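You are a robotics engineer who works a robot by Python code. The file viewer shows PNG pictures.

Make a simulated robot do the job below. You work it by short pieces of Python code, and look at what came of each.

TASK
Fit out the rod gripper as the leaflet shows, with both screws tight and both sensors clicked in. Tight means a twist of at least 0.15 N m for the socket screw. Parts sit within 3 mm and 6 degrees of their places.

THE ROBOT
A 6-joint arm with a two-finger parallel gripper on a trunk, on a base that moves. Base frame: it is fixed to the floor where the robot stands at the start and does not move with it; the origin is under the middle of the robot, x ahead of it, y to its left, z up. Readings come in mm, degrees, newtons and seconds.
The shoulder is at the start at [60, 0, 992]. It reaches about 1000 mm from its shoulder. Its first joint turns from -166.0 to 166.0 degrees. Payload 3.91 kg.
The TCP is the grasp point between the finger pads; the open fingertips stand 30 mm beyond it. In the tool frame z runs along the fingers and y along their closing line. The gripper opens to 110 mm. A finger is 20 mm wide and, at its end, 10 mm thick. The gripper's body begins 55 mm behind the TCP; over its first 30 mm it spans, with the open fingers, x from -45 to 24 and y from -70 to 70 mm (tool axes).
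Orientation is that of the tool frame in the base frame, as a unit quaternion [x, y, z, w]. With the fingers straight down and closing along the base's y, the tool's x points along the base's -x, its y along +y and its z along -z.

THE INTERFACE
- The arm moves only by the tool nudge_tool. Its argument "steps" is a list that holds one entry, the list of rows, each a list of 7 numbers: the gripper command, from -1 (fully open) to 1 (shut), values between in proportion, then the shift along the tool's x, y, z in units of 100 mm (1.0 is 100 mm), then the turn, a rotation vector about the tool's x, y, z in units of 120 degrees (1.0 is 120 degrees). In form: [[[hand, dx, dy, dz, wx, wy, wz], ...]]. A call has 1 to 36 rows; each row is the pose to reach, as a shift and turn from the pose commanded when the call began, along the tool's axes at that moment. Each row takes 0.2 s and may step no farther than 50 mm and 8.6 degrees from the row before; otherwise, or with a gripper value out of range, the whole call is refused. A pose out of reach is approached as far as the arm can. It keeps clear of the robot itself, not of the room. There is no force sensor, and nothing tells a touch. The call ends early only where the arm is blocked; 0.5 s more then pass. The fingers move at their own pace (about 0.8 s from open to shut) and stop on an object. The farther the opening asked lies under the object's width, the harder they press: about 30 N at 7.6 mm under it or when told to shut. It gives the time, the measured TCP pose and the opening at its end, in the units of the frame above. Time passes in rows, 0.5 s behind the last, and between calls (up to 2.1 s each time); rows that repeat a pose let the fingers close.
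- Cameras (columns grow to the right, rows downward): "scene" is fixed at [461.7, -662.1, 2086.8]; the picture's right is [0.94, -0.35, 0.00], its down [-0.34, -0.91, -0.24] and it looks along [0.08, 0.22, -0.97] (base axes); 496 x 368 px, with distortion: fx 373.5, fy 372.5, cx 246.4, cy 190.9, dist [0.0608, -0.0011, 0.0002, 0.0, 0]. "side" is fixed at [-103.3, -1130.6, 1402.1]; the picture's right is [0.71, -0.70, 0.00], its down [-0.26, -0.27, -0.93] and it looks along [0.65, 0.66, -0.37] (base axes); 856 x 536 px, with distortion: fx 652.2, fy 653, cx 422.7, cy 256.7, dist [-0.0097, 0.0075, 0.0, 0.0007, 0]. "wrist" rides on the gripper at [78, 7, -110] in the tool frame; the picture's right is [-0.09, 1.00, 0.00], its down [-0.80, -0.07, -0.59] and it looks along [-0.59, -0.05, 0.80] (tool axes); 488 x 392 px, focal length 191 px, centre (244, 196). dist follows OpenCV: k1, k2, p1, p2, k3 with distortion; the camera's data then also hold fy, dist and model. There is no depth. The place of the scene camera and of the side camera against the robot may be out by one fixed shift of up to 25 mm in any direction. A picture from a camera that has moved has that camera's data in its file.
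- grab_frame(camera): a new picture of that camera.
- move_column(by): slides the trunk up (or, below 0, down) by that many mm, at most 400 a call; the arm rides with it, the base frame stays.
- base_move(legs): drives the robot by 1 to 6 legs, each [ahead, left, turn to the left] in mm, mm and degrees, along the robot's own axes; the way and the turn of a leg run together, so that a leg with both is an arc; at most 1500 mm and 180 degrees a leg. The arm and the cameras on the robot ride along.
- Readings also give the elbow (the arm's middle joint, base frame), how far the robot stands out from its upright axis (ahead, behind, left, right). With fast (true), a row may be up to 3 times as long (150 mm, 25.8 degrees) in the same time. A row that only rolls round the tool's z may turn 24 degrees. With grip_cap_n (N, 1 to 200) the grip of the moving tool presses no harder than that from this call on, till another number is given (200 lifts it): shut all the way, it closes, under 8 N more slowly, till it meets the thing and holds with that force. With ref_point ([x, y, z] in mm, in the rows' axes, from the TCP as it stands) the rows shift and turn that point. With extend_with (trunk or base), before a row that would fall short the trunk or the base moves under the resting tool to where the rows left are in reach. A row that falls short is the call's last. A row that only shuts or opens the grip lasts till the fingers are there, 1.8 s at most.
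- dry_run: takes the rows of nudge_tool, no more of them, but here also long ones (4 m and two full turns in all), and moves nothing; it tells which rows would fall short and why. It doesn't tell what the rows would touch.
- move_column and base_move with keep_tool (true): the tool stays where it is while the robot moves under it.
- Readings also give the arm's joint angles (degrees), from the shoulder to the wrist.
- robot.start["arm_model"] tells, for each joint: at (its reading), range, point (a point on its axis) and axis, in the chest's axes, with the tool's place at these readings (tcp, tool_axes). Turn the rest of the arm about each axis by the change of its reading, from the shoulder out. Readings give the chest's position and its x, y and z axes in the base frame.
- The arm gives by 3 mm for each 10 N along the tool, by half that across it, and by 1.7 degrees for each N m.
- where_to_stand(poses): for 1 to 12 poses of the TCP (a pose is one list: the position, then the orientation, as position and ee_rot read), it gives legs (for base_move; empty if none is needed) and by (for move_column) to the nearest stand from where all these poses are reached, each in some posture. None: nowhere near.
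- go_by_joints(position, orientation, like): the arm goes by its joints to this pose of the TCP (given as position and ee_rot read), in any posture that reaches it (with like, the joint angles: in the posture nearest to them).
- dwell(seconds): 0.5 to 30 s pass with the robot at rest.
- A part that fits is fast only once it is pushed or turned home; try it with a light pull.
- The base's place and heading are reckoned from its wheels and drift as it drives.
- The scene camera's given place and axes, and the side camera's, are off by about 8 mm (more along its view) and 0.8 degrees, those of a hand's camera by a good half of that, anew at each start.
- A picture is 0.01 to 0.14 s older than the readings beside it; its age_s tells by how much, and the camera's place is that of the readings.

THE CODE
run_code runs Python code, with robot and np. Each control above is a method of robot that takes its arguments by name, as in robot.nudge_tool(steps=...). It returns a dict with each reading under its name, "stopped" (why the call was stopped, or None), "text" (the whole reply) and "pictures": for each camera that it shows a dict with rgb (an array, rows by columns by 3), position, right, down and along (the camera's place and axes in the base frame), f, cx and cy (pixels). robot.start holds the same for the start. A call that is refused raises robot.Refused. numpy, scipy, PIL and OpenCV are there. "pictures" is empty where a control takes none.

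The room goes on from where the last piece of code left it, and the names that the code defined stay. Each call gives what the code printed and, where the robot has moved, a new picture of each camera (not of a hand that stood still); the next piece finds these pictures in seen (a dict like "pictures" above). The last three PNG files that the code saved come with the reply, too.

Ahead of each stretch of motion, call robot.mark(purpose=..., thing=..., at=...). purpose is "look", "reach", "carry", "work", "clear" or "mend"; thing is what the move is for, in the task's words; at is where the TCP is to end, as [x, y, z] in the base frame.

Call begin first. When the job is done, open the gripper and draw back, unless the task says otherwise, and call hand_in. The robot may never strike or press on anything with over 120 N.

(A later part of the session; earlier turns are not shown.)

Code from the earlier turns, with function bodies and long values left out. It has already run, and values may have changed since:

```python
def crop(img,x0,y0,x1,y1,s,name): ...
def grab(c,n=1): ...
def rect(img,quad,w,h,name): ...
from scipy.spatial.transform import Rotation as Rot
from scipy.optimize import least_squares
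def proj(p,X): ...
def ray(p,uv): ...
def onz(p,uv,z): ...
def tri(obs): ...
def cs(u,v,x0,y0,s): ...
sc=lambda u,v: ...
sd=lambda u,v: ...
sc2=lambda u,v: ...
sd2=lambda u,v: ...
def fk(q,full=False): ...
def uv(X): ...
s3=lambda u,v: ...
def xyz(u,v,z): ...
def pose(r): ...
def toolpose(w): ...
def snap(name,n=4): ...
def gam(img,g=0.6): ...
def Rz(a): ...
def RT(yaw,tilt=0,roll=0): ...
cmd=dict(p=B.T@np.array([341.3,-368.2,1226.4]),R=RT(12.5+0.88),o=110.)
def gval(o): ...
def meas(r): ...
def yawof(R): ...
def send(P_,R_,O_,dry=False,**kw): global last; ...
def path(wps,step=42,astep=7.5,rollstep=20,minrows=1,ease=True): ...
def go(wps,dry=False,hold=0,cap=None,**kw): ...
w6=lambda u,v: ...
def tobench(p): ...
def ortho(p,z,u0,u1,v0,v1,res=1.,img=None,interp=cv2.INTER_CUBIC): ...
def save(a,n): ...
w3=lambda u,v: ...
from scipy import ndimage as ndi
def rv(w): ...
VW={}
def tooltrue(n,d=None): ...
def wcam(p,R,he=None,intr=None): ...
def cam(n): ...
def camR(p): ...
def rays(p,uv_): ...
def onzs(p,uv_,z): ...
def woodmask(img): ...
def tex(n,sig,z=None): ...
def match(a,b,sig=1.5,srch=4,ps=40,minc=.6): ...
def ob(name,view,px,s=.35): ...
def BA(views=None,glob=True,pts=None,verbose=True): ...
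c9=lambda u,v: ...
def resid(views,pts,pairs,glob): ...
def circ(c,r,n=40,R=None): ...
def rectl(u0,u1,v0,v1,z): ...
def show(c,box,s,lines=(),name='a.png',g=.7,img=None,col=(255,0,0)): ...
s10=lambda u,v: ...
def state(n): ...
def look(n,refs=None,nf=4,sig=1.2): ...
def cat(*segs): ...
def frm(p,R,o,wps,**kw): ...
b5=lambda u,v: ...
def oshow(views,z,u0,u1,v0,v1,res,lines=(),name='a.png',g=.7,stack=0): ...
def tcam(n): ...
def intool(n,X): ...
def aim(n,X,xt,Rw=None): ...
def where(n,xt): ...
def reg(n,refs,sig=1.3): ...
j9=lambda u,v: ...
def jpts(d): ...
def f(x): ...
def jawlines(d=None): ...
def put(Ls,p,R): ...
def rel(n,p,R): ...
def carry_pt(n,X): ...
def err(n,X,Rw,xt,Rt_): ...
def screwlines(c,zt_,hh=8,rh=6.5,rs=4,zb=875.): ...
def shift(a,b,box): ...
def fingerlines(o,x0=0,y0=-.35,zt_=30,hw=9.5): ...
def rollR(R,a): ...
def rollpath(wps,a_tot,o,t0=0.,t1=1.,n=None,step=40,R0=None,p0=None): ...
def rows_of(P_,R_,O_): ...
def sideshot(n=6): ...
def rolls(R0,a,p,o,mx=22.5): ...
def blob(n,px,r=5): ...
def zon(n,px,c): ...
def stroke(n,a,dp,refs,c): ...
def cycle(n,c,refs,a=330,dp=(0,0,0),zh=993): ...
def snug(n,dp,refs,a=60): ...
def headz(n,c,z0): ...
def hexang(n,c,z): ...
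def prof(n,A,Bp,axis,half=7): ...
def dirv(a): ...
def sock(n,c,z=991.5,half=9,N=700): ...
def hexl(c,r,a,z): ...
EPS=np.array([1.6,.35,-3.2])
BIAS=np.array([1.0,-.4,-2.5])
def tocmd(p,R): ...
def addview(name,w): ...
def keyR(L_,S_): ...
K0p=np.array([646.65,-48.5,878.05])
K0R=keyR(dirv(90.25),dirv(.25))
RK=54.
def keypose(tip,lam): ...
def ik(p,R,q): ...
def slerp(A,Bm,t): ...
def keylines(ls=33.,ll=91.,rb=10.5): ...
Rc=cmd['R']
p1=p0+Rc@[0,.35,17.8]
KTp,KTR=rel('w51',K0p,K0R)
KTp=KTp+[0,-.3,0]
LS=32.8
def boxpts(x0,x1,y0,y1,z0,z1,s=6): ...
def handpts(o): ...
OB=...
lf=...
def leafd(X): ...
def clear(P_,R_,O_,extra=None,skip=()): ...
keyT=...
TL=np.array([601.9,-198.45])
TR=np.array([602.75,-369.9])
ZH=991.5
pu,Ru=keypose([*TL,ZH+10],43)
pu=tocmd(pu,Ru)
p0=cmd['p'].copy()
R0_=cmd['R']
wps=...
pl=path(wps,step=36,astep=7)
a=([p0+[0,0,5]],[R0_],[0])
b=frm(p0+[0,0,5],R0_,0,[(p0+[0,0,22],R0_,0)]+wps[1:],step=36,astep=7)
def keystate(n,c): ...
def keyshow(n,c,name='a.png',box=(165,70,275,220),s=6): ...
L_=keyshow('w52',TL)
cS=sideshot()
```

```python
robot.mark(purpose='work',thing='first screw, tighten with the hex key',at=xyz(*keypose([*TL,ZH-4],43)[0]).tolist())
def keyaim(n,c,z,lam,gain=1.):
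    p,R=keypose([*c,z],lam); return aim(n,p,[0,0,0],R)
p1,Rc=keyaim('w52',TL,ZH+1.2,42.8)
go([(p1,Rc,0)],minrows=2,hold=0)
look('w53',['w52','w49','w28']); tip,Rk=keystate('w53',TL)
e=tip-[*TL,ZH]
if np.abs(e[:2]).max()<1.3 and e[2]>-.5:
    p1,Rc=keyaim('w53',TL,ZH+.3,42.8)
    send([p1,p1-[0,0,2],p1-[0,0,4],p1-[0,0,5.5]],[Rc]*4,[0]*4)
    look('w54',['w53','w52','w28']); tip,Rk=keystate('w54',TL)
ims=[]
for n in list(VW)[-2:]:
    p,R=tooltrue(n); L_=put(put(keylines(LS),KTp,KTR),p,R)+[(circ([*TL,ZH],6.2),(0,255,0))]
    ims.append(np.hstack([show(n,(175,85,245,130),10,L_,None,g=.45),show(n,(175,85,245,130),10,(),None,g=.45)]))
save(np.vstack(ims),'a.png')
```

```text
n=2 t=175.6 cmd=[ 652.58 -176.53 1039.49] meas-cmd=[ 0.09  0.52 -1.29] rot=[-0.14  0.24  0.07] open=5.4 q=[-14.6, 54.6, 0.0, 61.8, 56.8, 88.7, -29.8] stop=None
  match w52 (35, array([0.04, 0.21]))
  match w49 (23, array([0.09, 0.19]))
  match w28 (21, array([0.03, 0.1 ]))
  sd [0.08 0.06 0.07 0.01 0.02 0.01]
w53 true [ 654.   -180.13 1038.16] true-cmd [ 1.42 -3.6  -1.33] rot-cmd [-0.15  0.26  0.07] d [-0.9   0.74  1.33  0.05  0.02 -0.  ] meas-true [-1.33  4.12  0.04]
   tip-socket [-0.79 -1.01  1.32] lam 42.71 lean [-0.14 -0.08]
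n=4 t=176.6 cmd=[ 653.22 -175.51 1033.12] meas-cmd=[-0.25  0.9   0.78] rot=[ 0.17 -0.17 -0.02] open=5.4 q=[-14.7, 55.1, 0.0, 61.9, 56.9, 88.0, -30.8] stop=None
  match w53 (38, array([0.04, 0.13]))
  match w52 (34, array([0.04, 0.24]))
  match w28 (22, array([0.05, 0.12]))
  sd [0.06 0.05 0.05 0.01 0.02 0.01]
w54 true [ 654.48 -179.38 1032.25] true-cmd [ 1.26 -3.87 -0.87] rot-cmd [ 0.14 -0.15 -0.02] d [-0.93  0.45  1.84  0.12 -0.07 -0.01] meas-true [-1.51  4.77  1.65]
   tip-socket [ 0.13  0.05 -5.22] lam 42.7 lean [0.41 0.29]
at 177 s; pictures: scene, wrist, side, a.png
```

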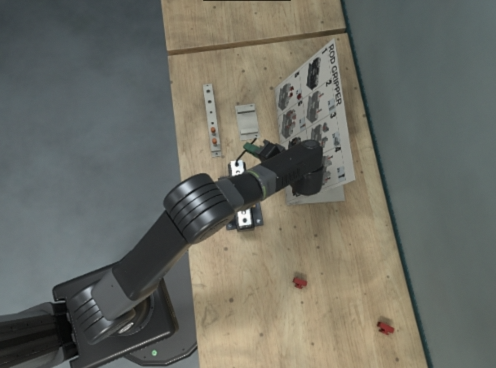

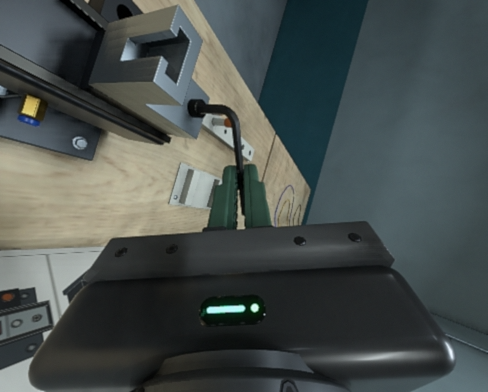

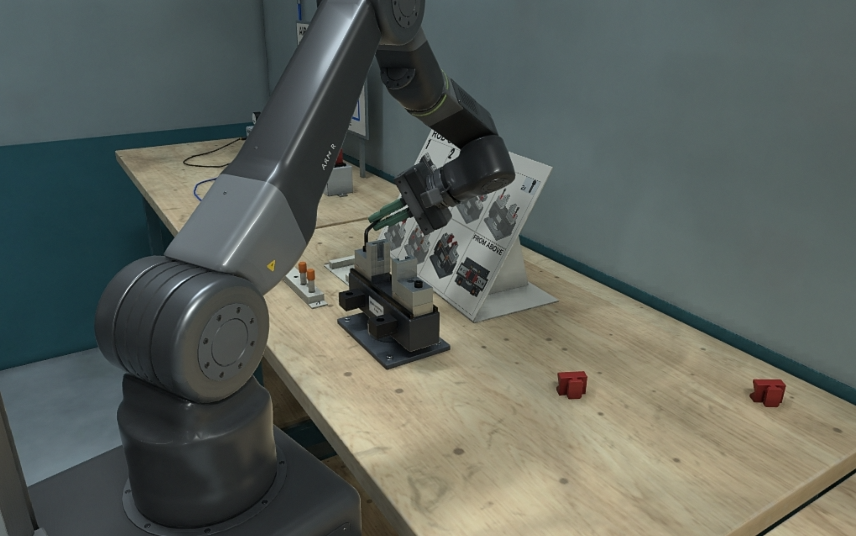

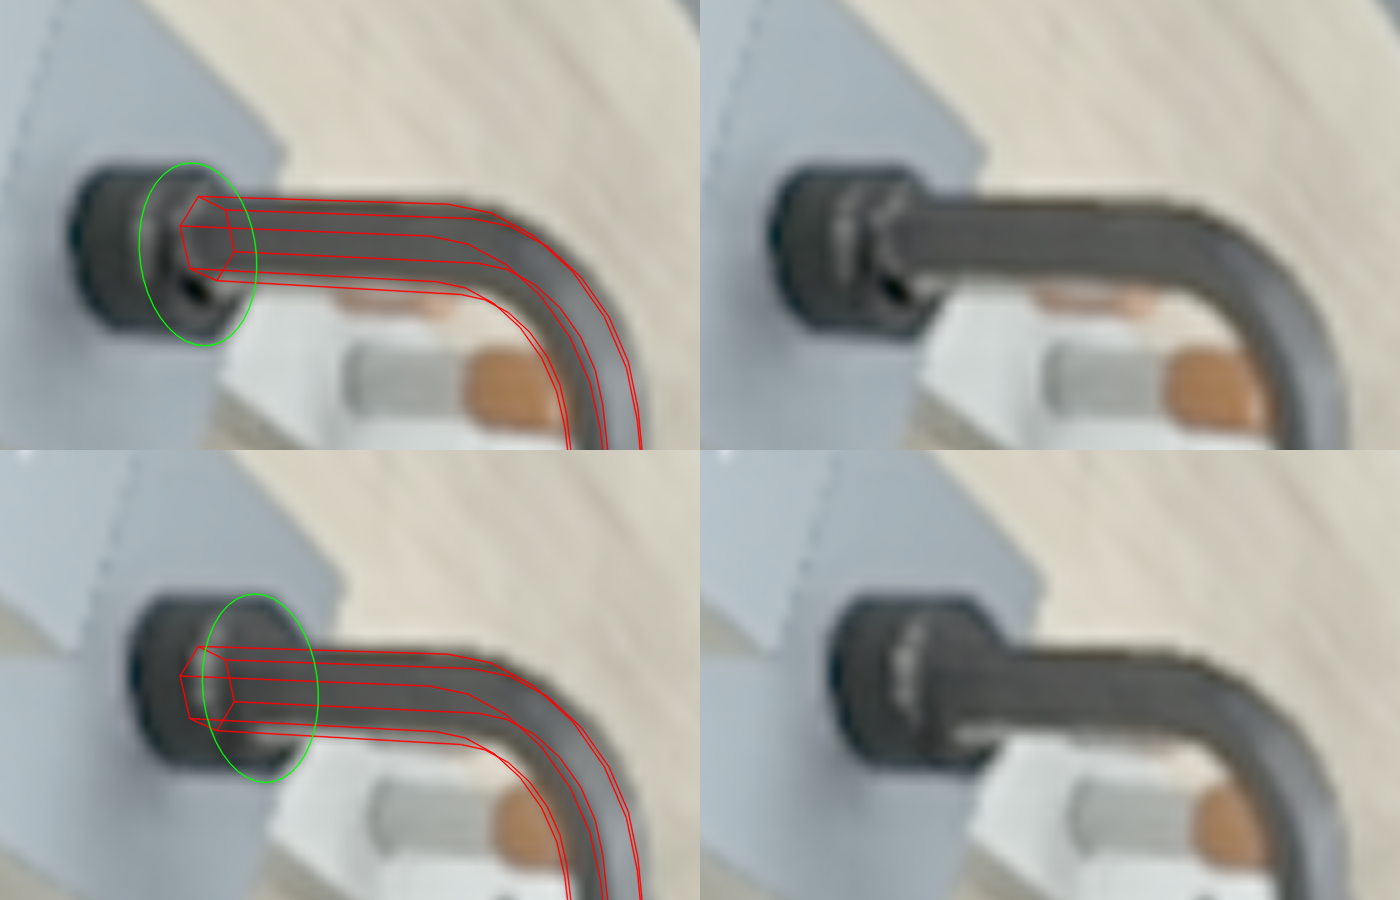

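```python
def keyshift(a,b):
    out=[]
    for box in((206,100,222,116),(222,104,241,124),(232,135,244,155)):
        x0,y0,x1,y1=box; f=lambda n:np.clip(VW[n]['rgb'].mean(-1),25,75)
        A=f(a); Bq=f(b); yy,xx=np.mgrid[y0:y1,x0:x1]
        s=least_squares(lambda x:np.r_[(ndi.map_coordinates(Bq,[yy+x[1],xx+x[0]],order=1)-A[y0:y1,x0:x1]).ravel(),3*x],[0,0],diff_step=None,loss='soft_l1',f_scale=5); out.append(s.x.round(2).tolist())
    return out
def keyturn_setup(c,lam0,ztip):
    p,R=keypose([*c,ztip],lam0); return dict(c=c,z=ztip,dp=cmd['p']-tocmd(p,R),dR=cmd['R']@R.T,lam=lam0)
def keycmd(KS,lam,dz=0):
    p,R=keypose([*KS['c'],KS['z']+dz],lam); return tocmd(p,R)+KS['dp'],KS['dR']@R
def keyturn(KS,lam,n,refs,ref0,dz=0):
    k=max(2,int(np.ceil(abs(lam-KS['lam'])/3))); ls=np.linspace(KS['lam'],lam,k+1)[1:]; PR=[keycmd(KS,l,dz) for l in ls]
    send([x[0] for x in PR],[x[1] for x in PR],[0]*k); KS['lam']=lam
    look(n,refs); tip,Rk=keystate(n,KS['c'])
    p,R=tooltrue(n); g=p+R@(KTp+KTR@[RK,0,0]); pn,Rn=keypose([*KS['c'],KS['z']+dz],lam); gn=pn+Rn@(KTp+KTR@[RK,0,0])
    lag=(g-gn)@dirv(lam+90); ang=np.degrees(np.arctan2(g[1]-KS['c'][1],g[0]-KS['c'][0]))
    print(f'   aim {lam} grip angle {ang:.2f} lag {lag:.2f} mm, yaw lag {np.degrees(np.arctan2(Rk[1,0],Rk[0,0]))-lam:.2f}, key shift px',keyshift(ref0,n)); return lag
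KS=keyturn_setup(TL,42.8,ZH-5.2)
lag=keyturn(KS,34,'w55',['w54','w53','w28'],'w54')
if lag<1.2: lag=keyturn(KS,29.5,'w56',['w55','w54','w28'],'w54')
def kcrop(ns,c,name='a.png'):
    ims=[]
    for n in ns:
        p,R=tooltrue(n); ims.append(show(n,(175,85,260,185),5.5,put(put(keylines(LS),KTp,KTR),p,R)+[(circ([*c,ZH],6.2),(0,255,0))],None,g=.45))
    save(np.hstack(ims),name)
kcrop(list(VW)[-3:],TL)
```

```text
n=3 t=177.5 cmd=[ 656.03 -183.75 1033.12] meas-cmd=[-1.15  2.39  0.58] rot=[ 0.34 -0.3   0.4 ] open=5.4 q=[-13.0, 52.6, 0.0, 67.1, 60.3, 81.6, -30.3] stop=None
  match w54 (36, array([0.07, 0.16]))
  match w53 (36, array([0.05, 0.13]))
  match w28 (27, array([0.04, 0.08]))
  sd [0.07 0.05 0.06 0.01 0.02 0.01]
w55 true [ 656.   -186.16 1032.23] true-cmd [-0.03 -2.41 -0.89] rot-cmd [ 0.39 -0.24  0.46] d [-0.76 -0.16  2.01 -0.01  0.04 -0.05] meas-true [-1.12  4.8   1.47]
   tip-socket [-0.5   1.31 -5.35] lam 34.38 lean [0.5  0.55]
   aim 34 grip angle 35.74 lag 1.63 mm, yaw lag 0.38, key shift px [[0.0, 0.0], [0.0, 0.0], [0.0, 0.0]]
at 178 s; pictures: scene, wrist, side, a.png
```

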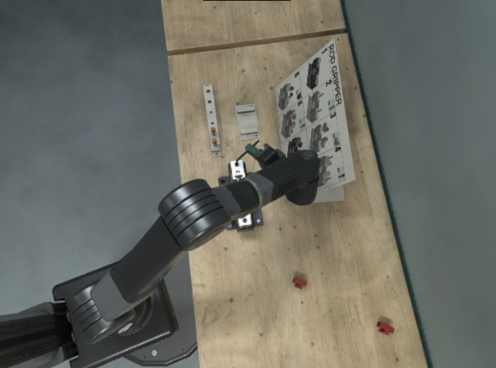

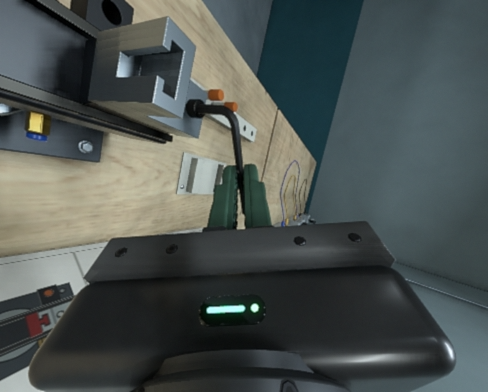

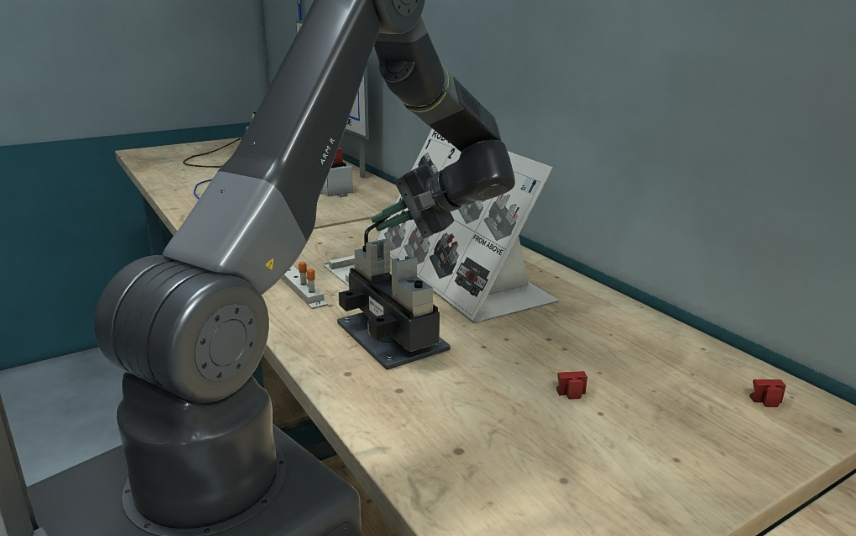

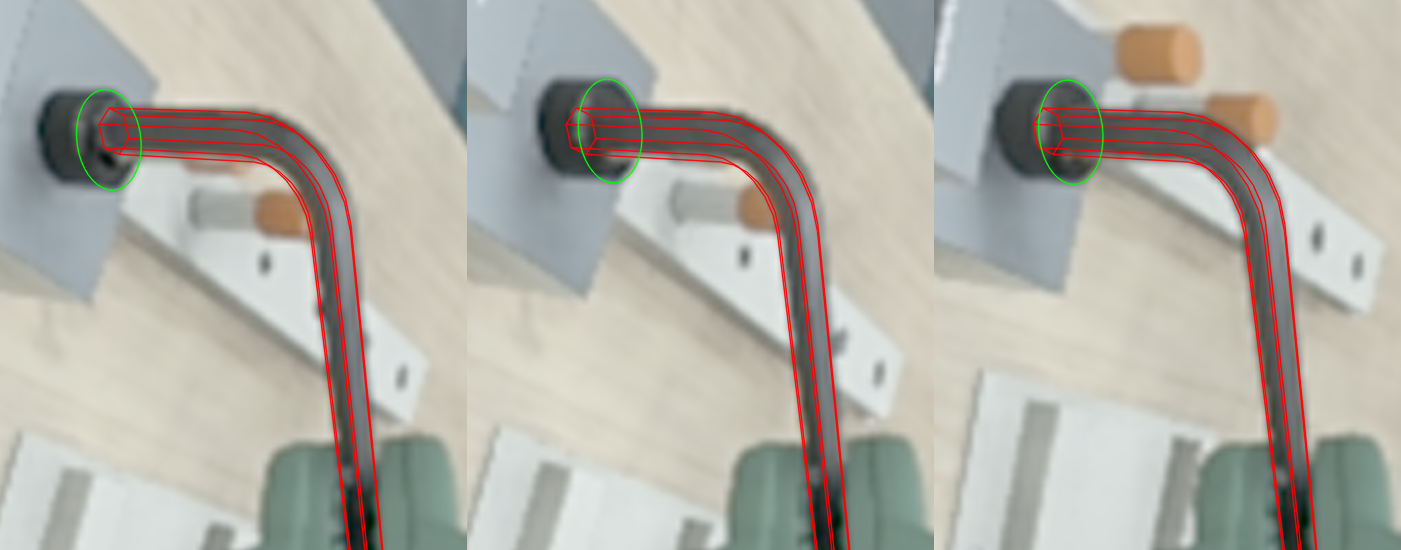

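```python
def keyedges(n):
    g=VW[n]['rgb'].mean(-1); out=[]
    def edge(p0,d):
        s=np.arange(0,8,.05); I=ndi.map_coordinates(g,[p0[1]+s*d[1],p0[0]+s*d[0]],order=3); hi=I[-40:].mean(); lo=np.median(I[:40])
        k=np.where(I>(hi+lo)/2)[0]; return s[k[0]] if len(k) and hi>lo+25 else np.nan
    for nm,ps,d in [('short+',[(x,108) for x in range(208,220)],(0,-1)),('short-',[(x,109) for x in range(208,220)],(0,1)),('long+',[(236+(y-130)*.1,y) for y in range(130,156)],(1,0)),('long-',[(236+(y-130)*.1,y) for y in range(130,156)],(-1,0))]:
        out.append(np.nanmedian([edge(p,d) for p in ps]))
    return np.array(out)
def keyshift(a,b): return (keyedges(b)-keyedges(a)).round(2).tolist()
print([keyshift('w52',n) for n in('w51','w53','w54','w55')])
lag=keyturn(KS,30,'w56',['w55','w54','w28'],'w52')
kcrop(list(VW)[-3:],TL)
```

```text
[[-0.2, -0.0, -0.15, 0.17], [0.02, -0.48, 0.07, 0.12], [0.02, 0.12, 0.23, -0.15], [-0.25, 0.07, -0.33, 0.48]]
n=2 t=178.4 cmd=[ 656.87 -187.61 1033.12] meas-cmd=[-1.18  1.62  0.08] rot=[-0.04 -0.24  0.09] open=5.4 q=[-12.4, 51.3, 0.0, 69.6, 61.9, 78.3, -29.8] stop=None
  match w55 (51, array([0.05, 0.08]))
  match w54 (36, array([0.05, 0.08]))
  match w28 (26, array([0.03, 0.11]))
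  sd [0.05 0.04 0.04 0.01 0.01 0.01]
w56 true [ 656.55 -189.61 1032.21] true-cmd [-0.33 -2.   -0.91] rot-cmd [ 0.18 -0.28  0.24] d [-1.13 -0.31  0.93  0.04  0.05 -0.03] meas-true [-0.85  3.62  0.99]
   tip-socket [-0.61  1.76 -5.35] lam 30.17 lean [0.54 0.33]
   aim 30 grip angle 32.10 lag 1.98 mm, yaw lag 0.17, key shift px [-1.05, 0.1, -0.55, 0.8]
at 178 s; pictures: scene, wrist, side, a.png
```

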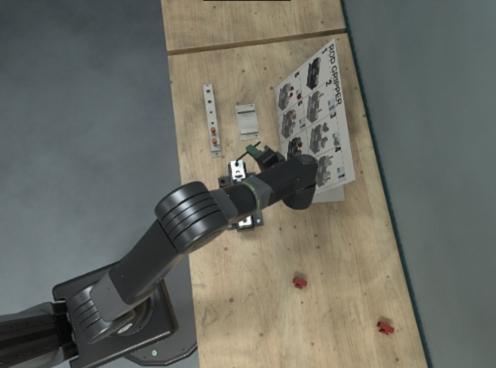

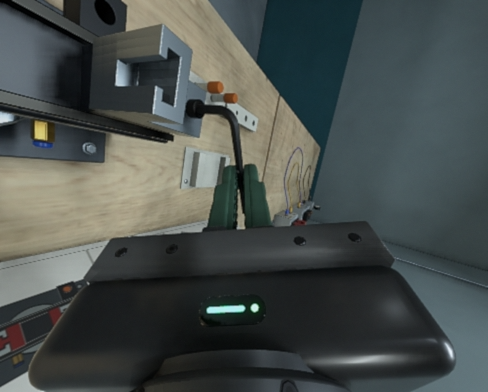

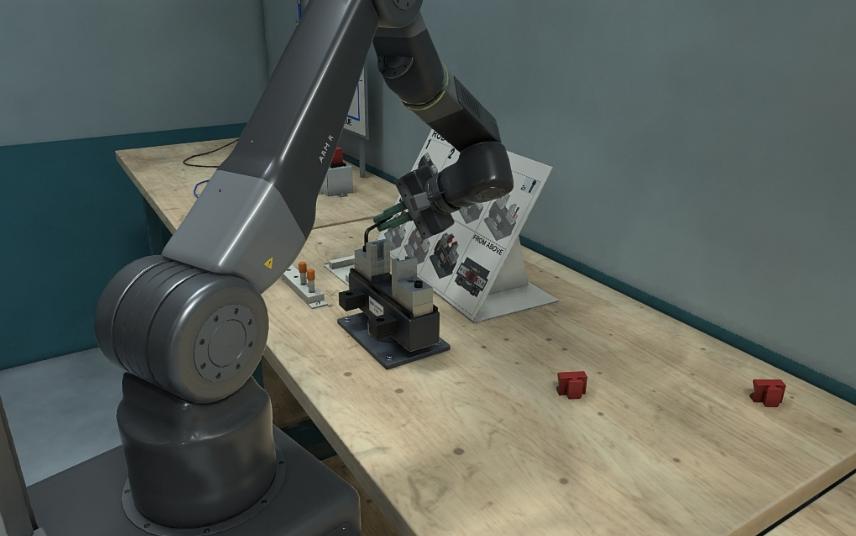

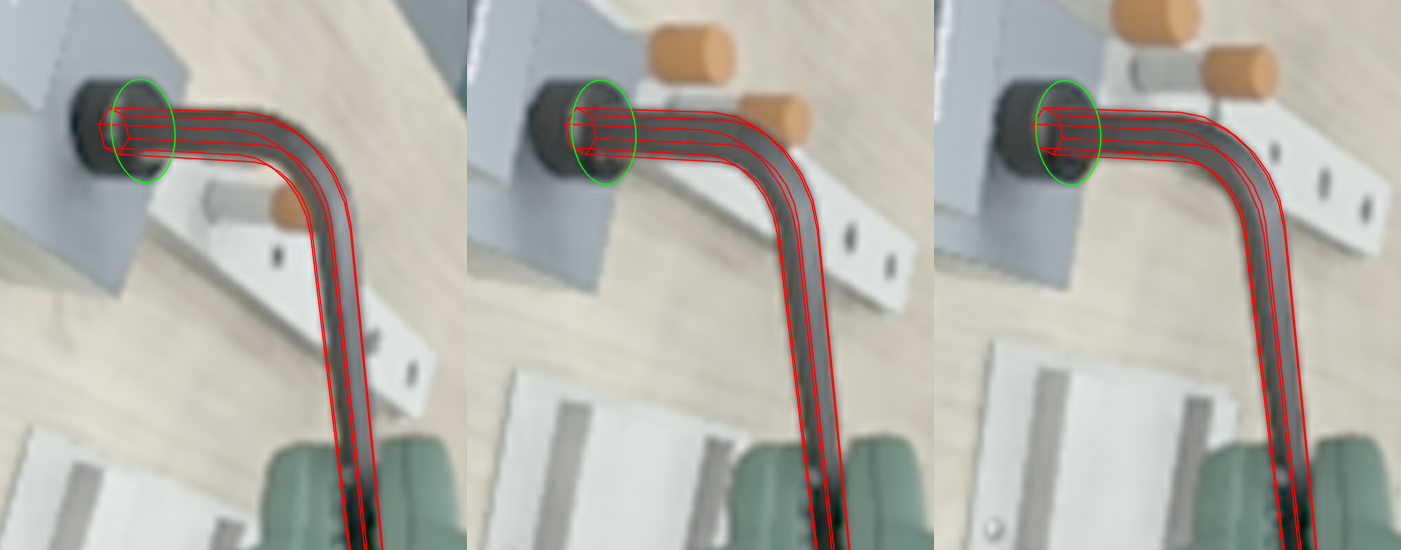

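```python
lag=keyturn(KS,25,'w57',['w56','w55','w28'],'w52')
if lag<2.8: lag=keyturn(KS,20,'w58',['w57','w56','w28'],'w52')
kcrop(list(VW)[-3:],TL)
```

```text
n=2 t=179.1 cmd=[ 657.55 -192.51 1033.12] meas-cmd=[-1.33  2.75 -0.42] rot=[ 0.37 -0.2   0.62] open=5.4 q=[-11.7, 50.2, 0.0, 72.2, 64.1, 74.9, -29.6] stop=None
  match w56 (57, array([0.04, 0.13]))
  match w55 (50, array([0.05, 0.1 ]))
  match w28 (26, array([0.03, 0.13]))
  sd [0.05 0.04 0.04 0.01 0.01 0.  ]
w57 true [ 656.99 -193.91 1032.09] true-cmd [-0.56 -1.39 -1.03] rot-cmd [ 0.44 -0.11  0.7 ] d [-0.02  1.14  0.67  0.06  0.01  0.04] meas-true [-0.77  4.14  0.61]
   tip-socket [-0.72  2.11 -5.28] lam 25.63 lean [0.37 0.6 ]
   aim 25 grip angle 27.74 lag 2.58 mm, yaw lag 0.63, key shift px [-0.35, 0.2, -0.62, 0.98]
n=2 t=180.0 cmd=[ 657.8  -197.46 1033.12] meas-cmd=[-1.18  2.66  0.18] rot=[ 0.26 -0.42  0.61] open=5.4 q=[-11.0, 48.5, 0.0, 75.6, 66.4, 70.6, -29.7] stop=None
  match w57 (57, array([0.06, 0.15]))
  match w56 (51, array([0.05, 0.16]))
  match w28 (21, array([0.05, 0.14]))
  sd [0.05 0.04 0.04 0.01 0.01 0.  ]
w58 true [ 657.13 -198.53 1031.97] true-cmd [-0.67 -1.07 -1.15] rot-cmd [ 0.27 -0.39  0.49] d [ 1.19 -0.73  0.15 -0.13 -0.11 -0.02] meas-true [-0.5   3.73  1.33]
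   tip-socket [-0.38  2.46 -5.64] lam 20.41 lean [0.65 0.42]
   aim 20 grip angle 22.90 lag 2.74 mm, yaw lag 0.41, key shift px [-0.95, 0.1, -0.55, 0.87]
at 180 s; pictures: scene, wrist, side, a.png
```

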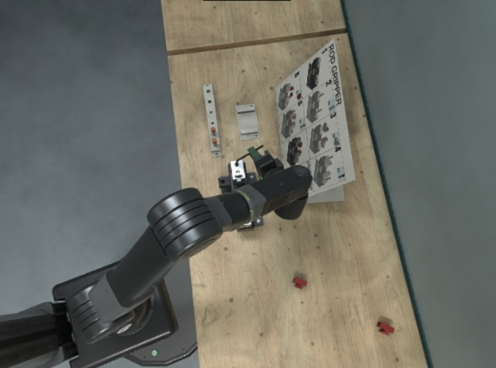

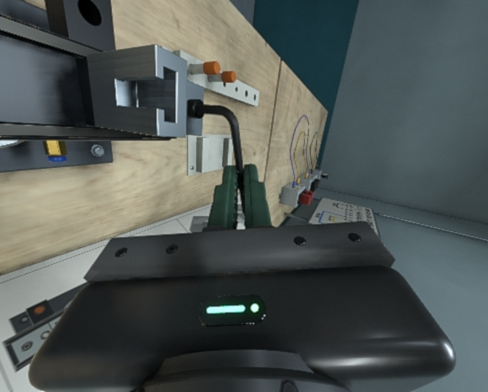

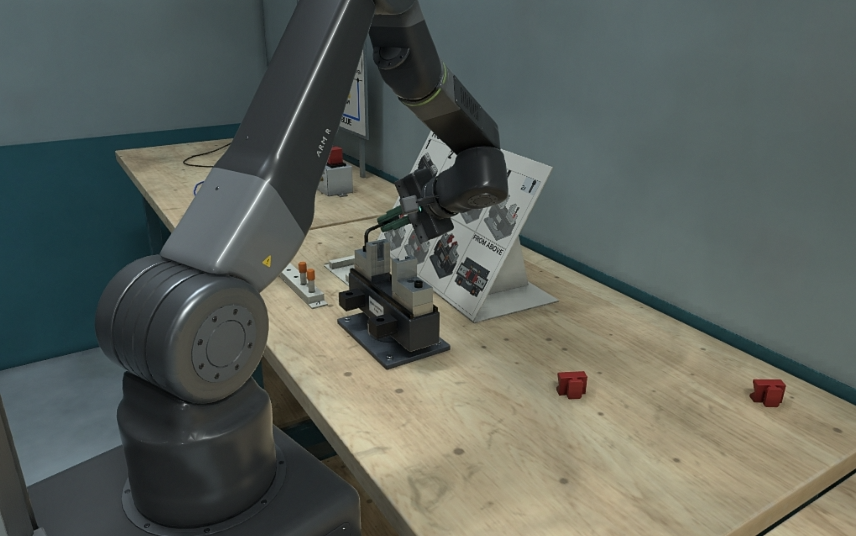

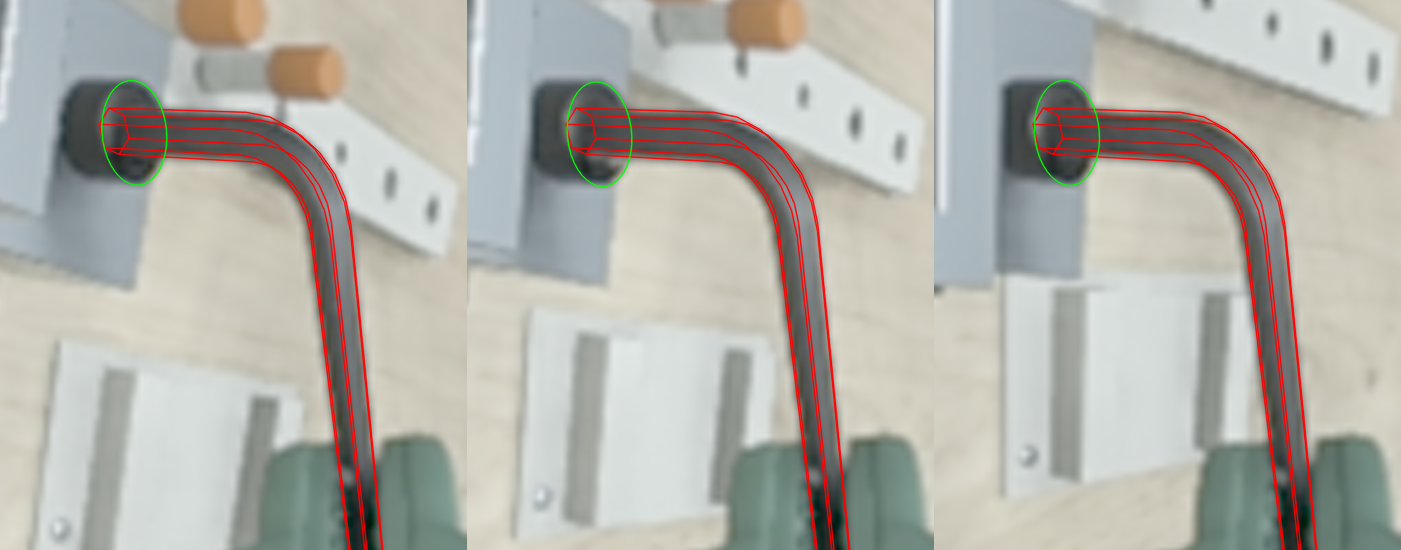

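```python
lag=keyturn(KS,24,'w59',['w58','w57','w28'],'w52')
kcrop(list(VW)[-3:],TL)
for n in ['w52','w53','w54','w55','w56','w57','w58','w59']:
    p,R=tooltrue(n); c=VW[n]['cmd']; e=p-(c['p']+c['R']@EPS+BIAS); print(n,'tool-frame give',e@R,'rot',Rot.from_matrix(c['R'].T@R).as_rotvec(degrees=True))
```

```text
n=2 t=180.7 cmd=[ 657.64 -193.5  1033.12] meas-cmd=[-0.21  1.55 -0.02] rot=[-0.04 -0.17 -0.28] open=5.4 q=[-11.4, 49.4, 0.0, 73.7, 64.7, 73.1, -29.4] stop=None
  match w58 (61, array([0.04, 0.11]))
  match w57 (61, array([0.04, 0.12]))
  match w28 (25, array([0.04, 0.14]))
  sd [0.04 0.03 0.03 0.   0.01 0.  ]
w59 true [ 657.73 -196.62 1031.81] true-cmd [ 0.09 -3.12 -1.31] rot-cmd [ 0.07 -0.27 -0.51] d [-0.67 -0.27  0.82  0.08  0.03 -0.18] meas-true [-0.3   4.66  1.29]
   tip-socket [ 0.08  1.26 -5.71] lam 23.42 lean [0.53 0.22]
   aim 24 grip angle 24.61 lag 0.58 mm, yaw lag -0.58, key shift px [-0.05, -0.33, -0.12, 0.5]
w52 tool-frame give [-0.89 -0.47  0.59] rot [-0.03  0.21  0.03]
w53 tool-frame give [ 0.26 -0.66  0.34] rot [-0.07  0.21  0.22]
w54 tool-frame give [ 0.57 -0.3   0.03] rot [-0.   -0.12 -0.16]
w55 tool-frame give [0.36 0.5  1.45] rot [-0.19  0.19 -0.6 ]
w56 tool-frame give [0.34 0.67 1.78] rot [-0.01  0.04 -0.41]
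w57 tool-frame give [0.2  0.8  2.26] rot [-0.35  0.47 -0.6 ]
w58 tool-frame give [0.18 0.8  2.48] rot [-0.12  0.19 -0.64]
w59 tool-frame give [ 0.35 -0.37  0.77] rot [ 0.05 -0.58  0.02]
at 181 s; pictures: scene, wrist, side, a.png
```

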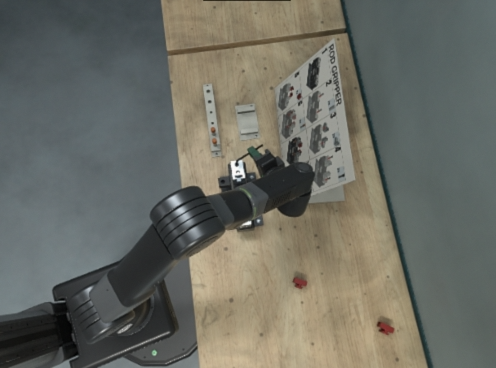

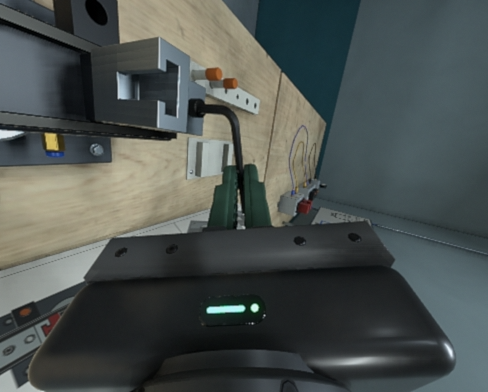

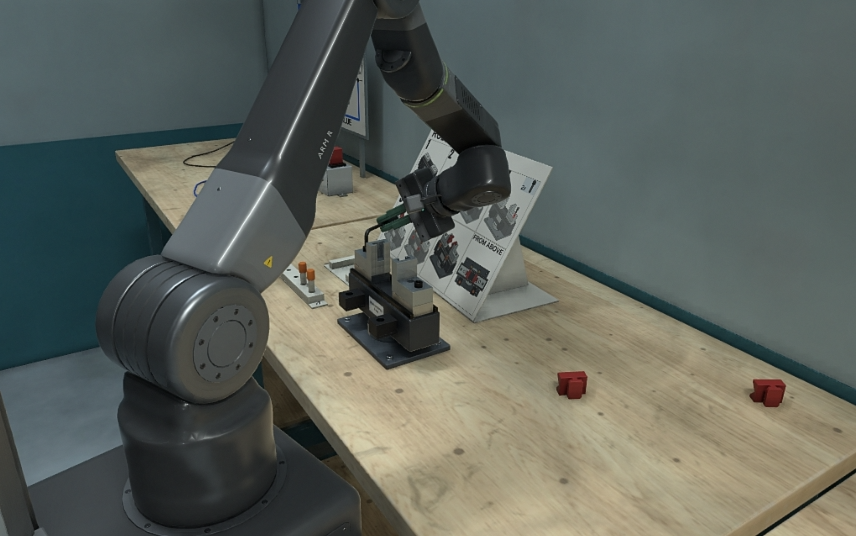

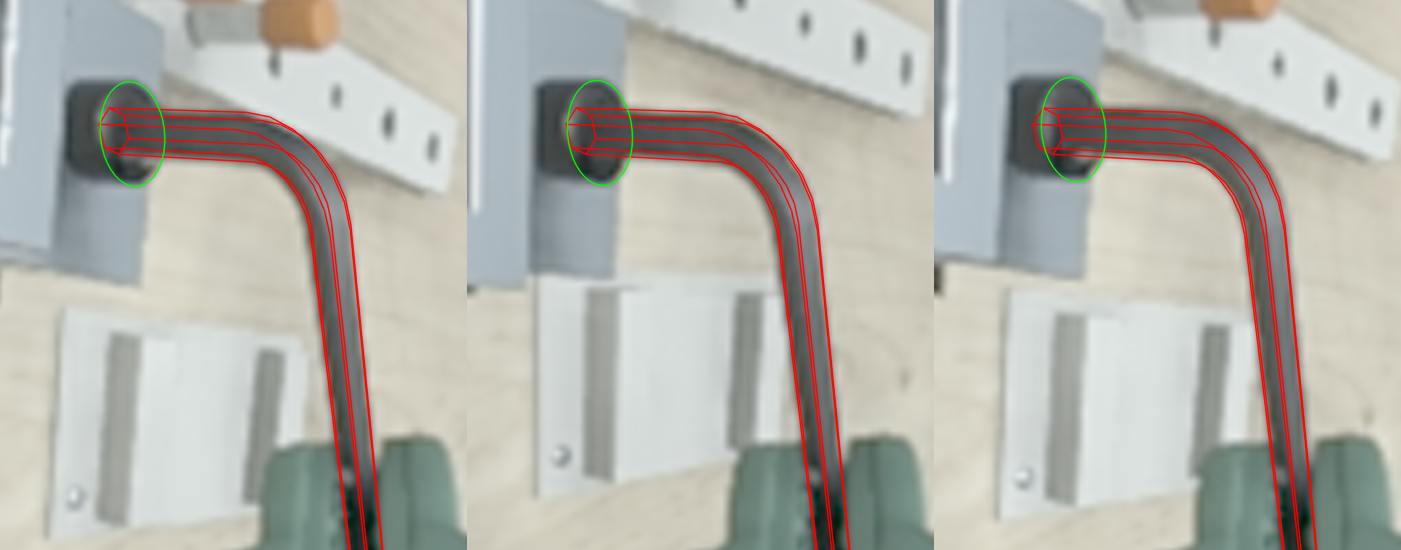

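```python
p0=cmd['p'].copy(); R0_=cmd['R']; D=dirv(24+90)
robot.mark(purpose='carry',thing='hex key',at=xyz(*keypose([*TR,ZH-5],-9.5)[0]).tolist())
kp=lambda tip,lam:(lambda p,R:(tocmd(p,R),R,0))(*keypose(tip,lam))
a=([p0+.6*D+[0,0,2],p0+.8*D+[0,0,7]],[R0_]*2,[0,0])
b=frm(a[0][-1],R0_,0,[(p0+.8*D+[0,0,20],R0_,0),kp([609,-216,1027],19),kp([608,-345,1028],-5),kp([*TR,ZH+18],-9.5),kp([*TR,ZH+8],-9.5)],step=30)
pl=cat(a,b,([b[0][-1]],[b[1][-1]],[0])); cl=clear(*pl,extra=keyT); print(cl)
assert min(c[0] for c in cl[2:])>8
send(*pl)
look('w60',['w48','w43','w41','w12','w1','side']); keystate('w60',TR); print(keyshift('w52','w60'))
L_=keyshow('w60',TR); cS=sideshot(); show(cS,(395,235,465,300),14,L_,'b.png')
```

```text
[(4.6, 'held', 'jawL'), (9.6, 'held', 'jawL'), (26.1, 'held', 'jawL'), (18.6, 'held', 'upL'), (13.3, 'held', 'upL'), (23.3, 'held', 'upL'), (23.8, 'held', 'upR'), (13.8, 'held', 'upR'), (20.1, 'held', 'upR'), (27.1, 'held', 'jawR'), (15.3, 'held', 'jawR'), (15.3, 'held', 'jawR')]
n=12 t=183.9 cmd=[ 651.3  -397.1  1045.58] meas-cmd=[ 1.82  2.81 -0.38] rot=[0.12 0.14 0.12] open=5.4 q=[12.9, 36.8, 0.0, 97.6, 73.4, 63.1, -37.6] stop=None
  match w48 (16, array([0.04, 0.07]))
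  match w43 (15, array([0.01, 0.06]))
  match w41 (11, array([0.06, 0.24]))
  match w12 (9, array([0.08, 0.24]))
  match w1 (14, array([0.18, 0.49]))
  match side (32, array([0.15, 0.65]))
  sd [0.1  0.03 0.14 0.01 0.03 0.01]
w60 true [ 652.26 -398.56 1044.66] true-cmd [ 0.96 -1.46 -0.92] rot-cmd [0.12 0.2  0.12] d [ 1.41  0.15  1.1   0.    0.02 -0.09] meas-true [0.86 4.27 0.54]
   tip-socket [1.73 1.24 7.9 ] lam -9.38 lean [-0.2   0.12]
[-0.1, -0.28, -0.02, 0.05]
at 184 s; pictures: scene, wrist, side, a.png, b.png
```

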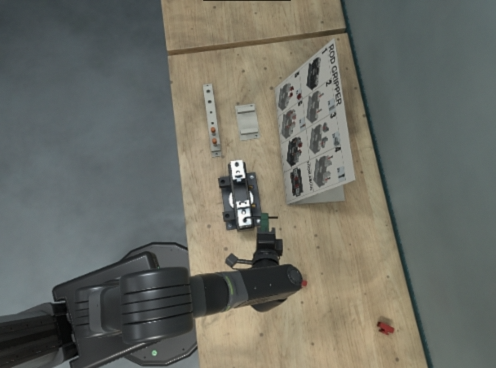

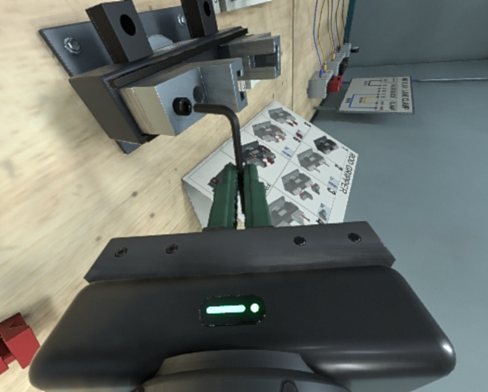

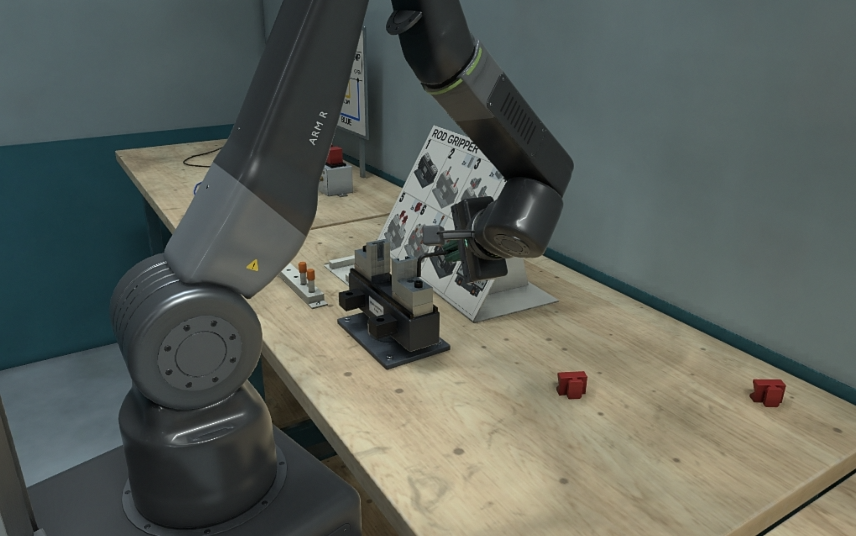

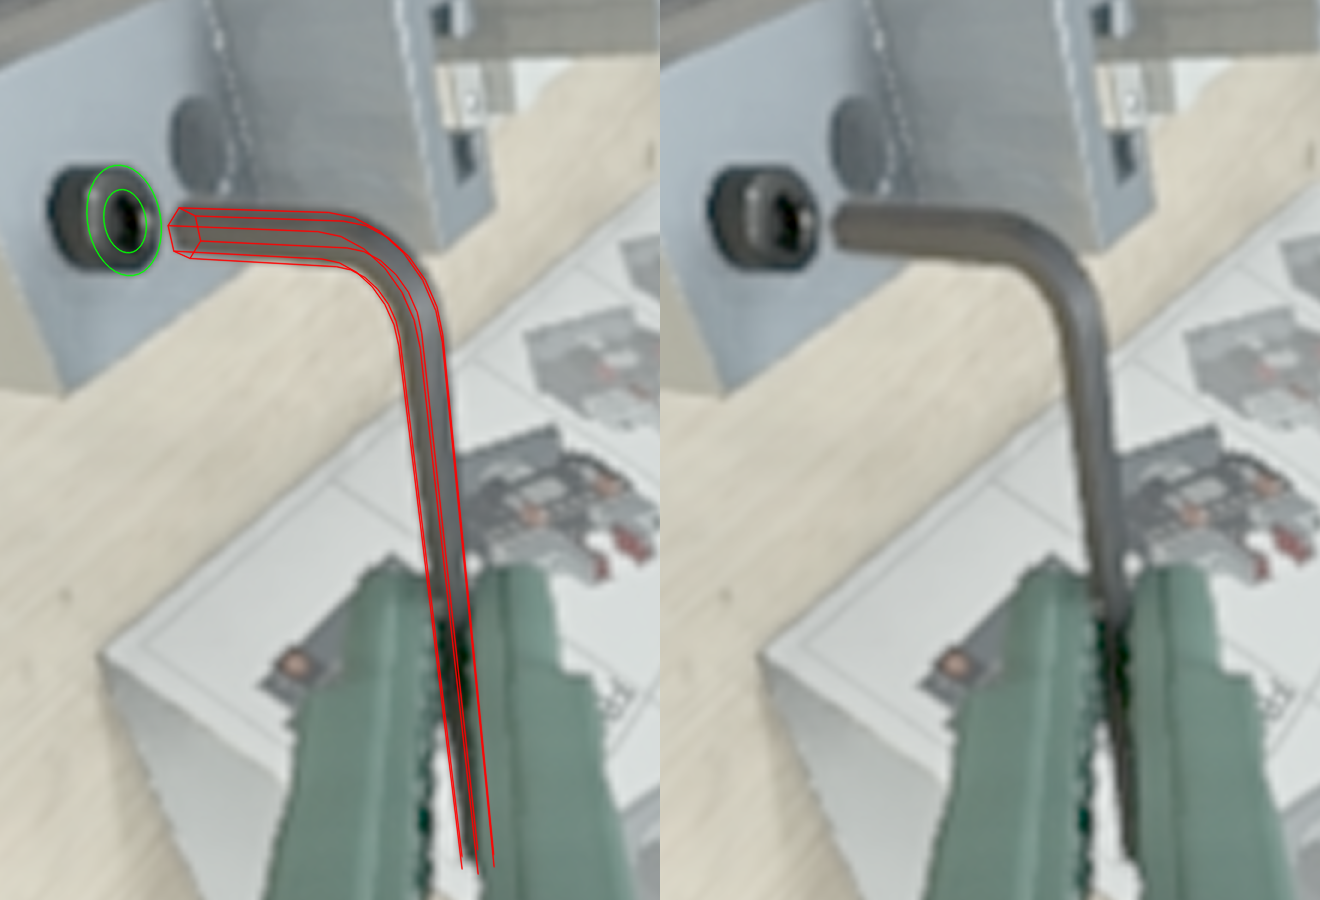

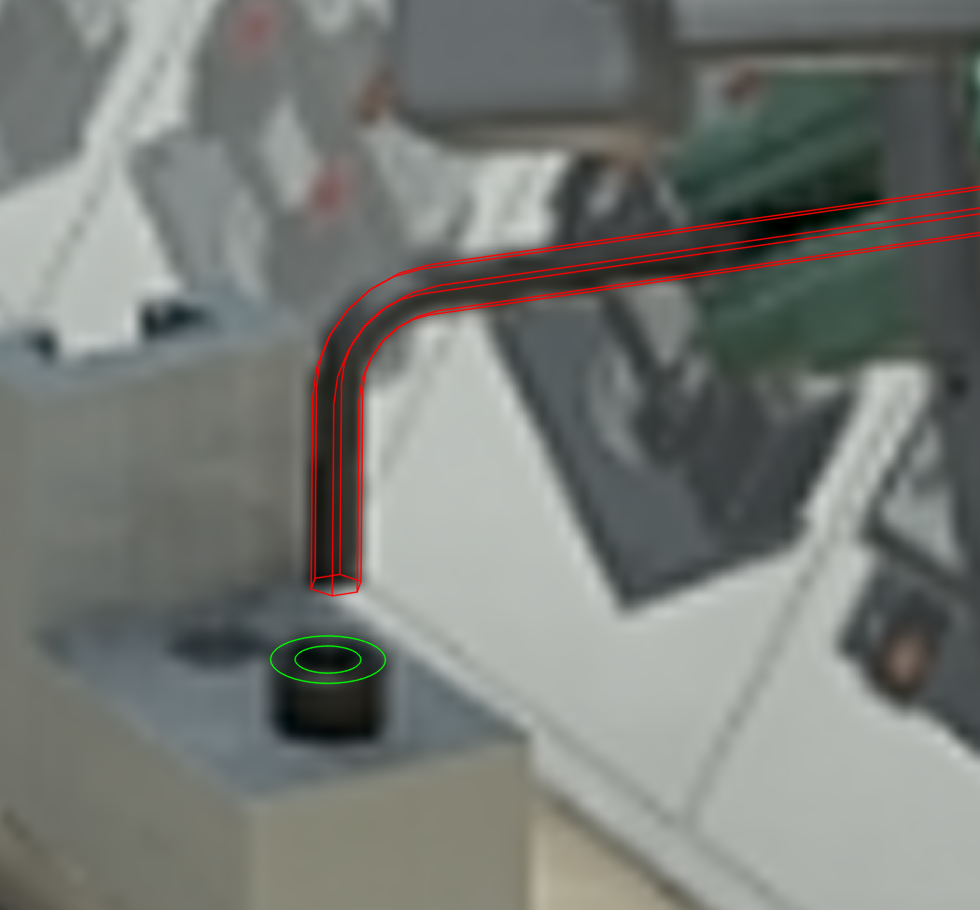

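```python
robot.mark(purpose='work',thing='second screw, tighten with the hex key',at=xyz(*keypose([*TR,ZH-5],-20)[0]).tolist())
KTp=KTp+[.15,-.05,.15]
p1,Rc=keyaim('w60',TR,ZH+1.4,-9.5); p1=p1+[.3,.3,0]
go([(p1,Rc,0)],minrows=2,hold=1)
look('w61',['w60','w48','w43','w41']); tip,Rk=keystate('w61',TR)
e=tip-[*TR,ZH]
if np.abs(e[:2]).max()<1.3 and e[2]>-.5:
    p1,Rc=keyaim('w61',TR,ZH+.3,-9.5)
    send([p1,p1-[0,0,2],p1-[0,0,4],p1-[0,0,5.5]],[Rc]*4,[0]*4)
    look('w62',['w61','w60','w48']); tip,Rk=keystate('w62',TR); print(keyshift('w60','w62'))
kcrop(list(VW)[-3:],TR)
```

```text
n=3 t=184.9 cmd=[ 649.78 -398.17 1039.43] meas-cmd=[-0.55  0.16 -0.13] rot=[-0.   -0.02  0.17] open=5.4 q=[13.2, 37.4, 0.0, 98.3, 73.9, 62.8, -39.5] stop=None
  match w60 (32, array([0.05, 0.23]))
  match w48 (15, array([0.03, 0.06]))
  match w43 (14, array([0.02, 0.06]))
  match w41 (11, array([0.04, 0.15]))
  sd [0.07 0.03 0.11 0.01 0.03 0.01]
w61 true [ 648.92 -400.34 1038.43] true-cmd [-0.86 -2.17 -1.  ] rot-cmd [ 0.16 -0.03  0.24] d [ 0.52 -0.58  0.53 -0.04  0.03 -0.05] meas-true [0.31 2.33 0.87]
   tip-socket [-1.4  -0.48  1.15] lam -9.38 lean [0.23 0.04]
at 185 s; pictures: scene, wrist, side, a.png
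```

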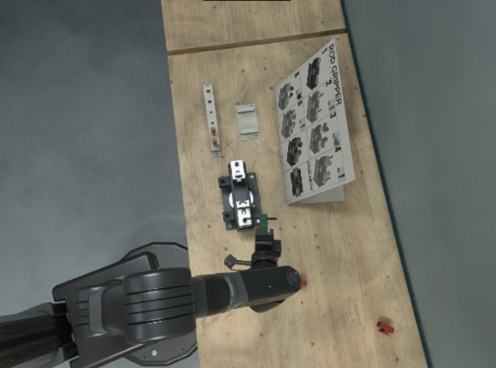

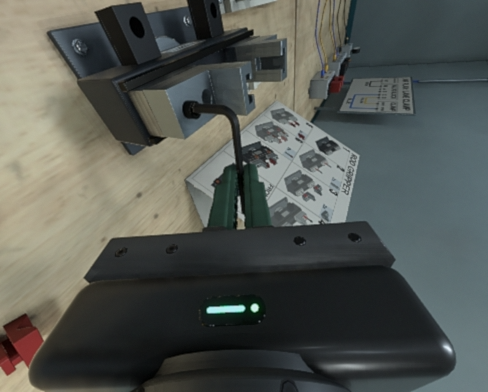

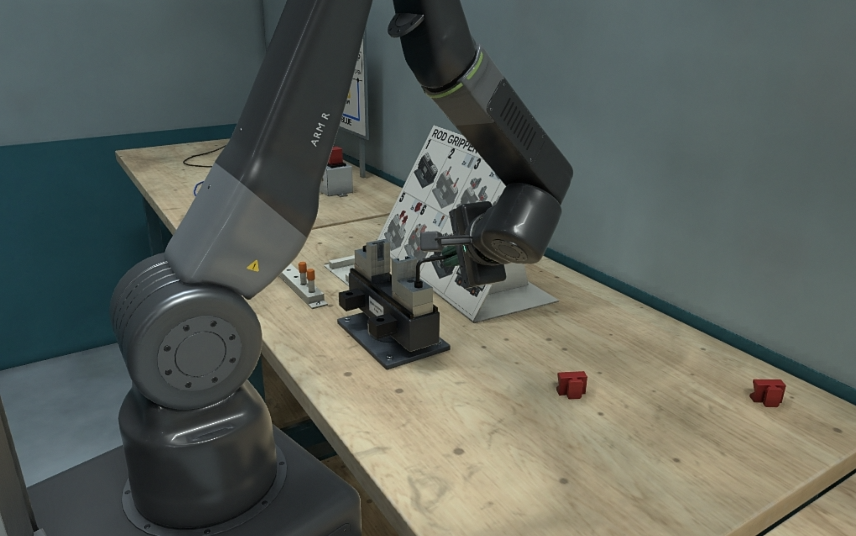

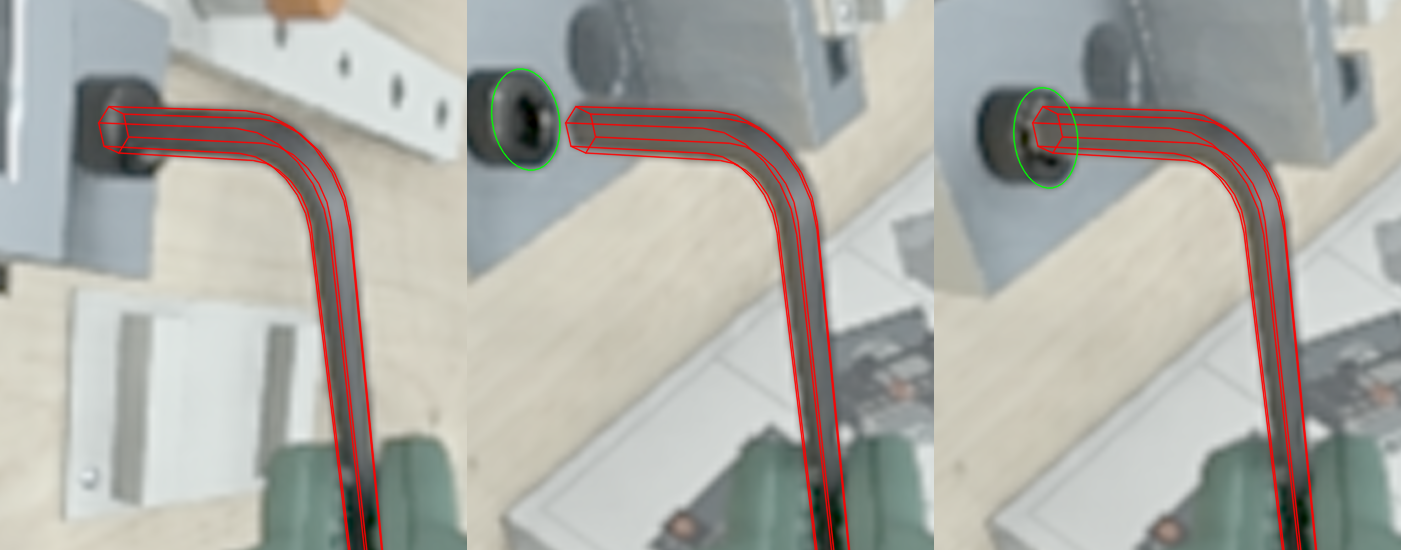

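```python
p1,Rc=keyaim('w61',TR,ZH+.5,-9.5); p1=p1+[-.2,0,0]
send([p1,p1-[0,0,2],p1-[0,0,4],p1-[0,0,5.6]],[Rc]*4,[0]*4)
look('w62',['w61','w60','w48']); tip,Rk=keystate('w62',TR); ks=keyshift('w60','w62'); print(ks)
if tip[2]<ZH-4 and np.nanmax(np.abs(ks))<.9:
    KS=keyturn_setup(TR,-9.5,ZH-5.2)
    lag=keyturn(KS,-20.5,'w63',['w62','w61','w48'],'w60')
kcrop(list(VW)[-3:],TR)
def give(ns):
    for n in ns:
        p,R=tooltrue(n); c=VW[n]['cmd']; e=p-(c['p']+c['R']@EPS+BIAS); print(n,'tool-frame give',e@R,'rot',Rot.from_matrix(c['R'].T@R).as_rotvec(degrees=True))
give(list(VW)[-4:])
```

```text
n=4 t=186.2 cmd=[ 651.1  -397.76 1033.01] meas-cmd=[1.56 0.92 0.79] rot=[ 0.35 -0.01 -0.12] open=5.4 q=[13.2, 38.2, 0.0, 98.3, 74.6, 62.4, -40.0] stop=None
  match w61 (32, array([0.04, 0.1 ]))
  match w60 (32, array([0.06, 0.12]))
  match w48 (16, array([0.03, 0.1 ]))
  sd [0.05 0.02 0.07 0.01 0.02 0.  ]
w62 true [ 650.75 -399.74 1032.69] true-cmd [-0.35 -1.98 -0.32] rot-cmd [ 0.39 -0.02 -0.13] d [-0.24 -0.23  2.65 -0.06  0.   -0.1 ] meas-true [1.91 2.9  1.11]
   tip-socket [ 0.49  0.68 -4.28] lam -9.87 lean [-0.01  0.23]
[1.05, -0.45, 0.15, -0.05]
w59 tool-frame give [ 0.35 -0.37  0.77] rot [ 0.05 -0.58  0.02]
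w60 tool-frame give [-1.73  0.49  1.49] rot [-0.09  0.21  0.13]
w61 tool-frame give [-0.06 -0.08  0.67] rot [-0.17  0.2  -0.12]
w62 tool-frame give [-0.52  0.63  0.57] rot [-0.39 -0.09  0.11]
at 186 s; pictures: scene, wrist, side, a.png
```

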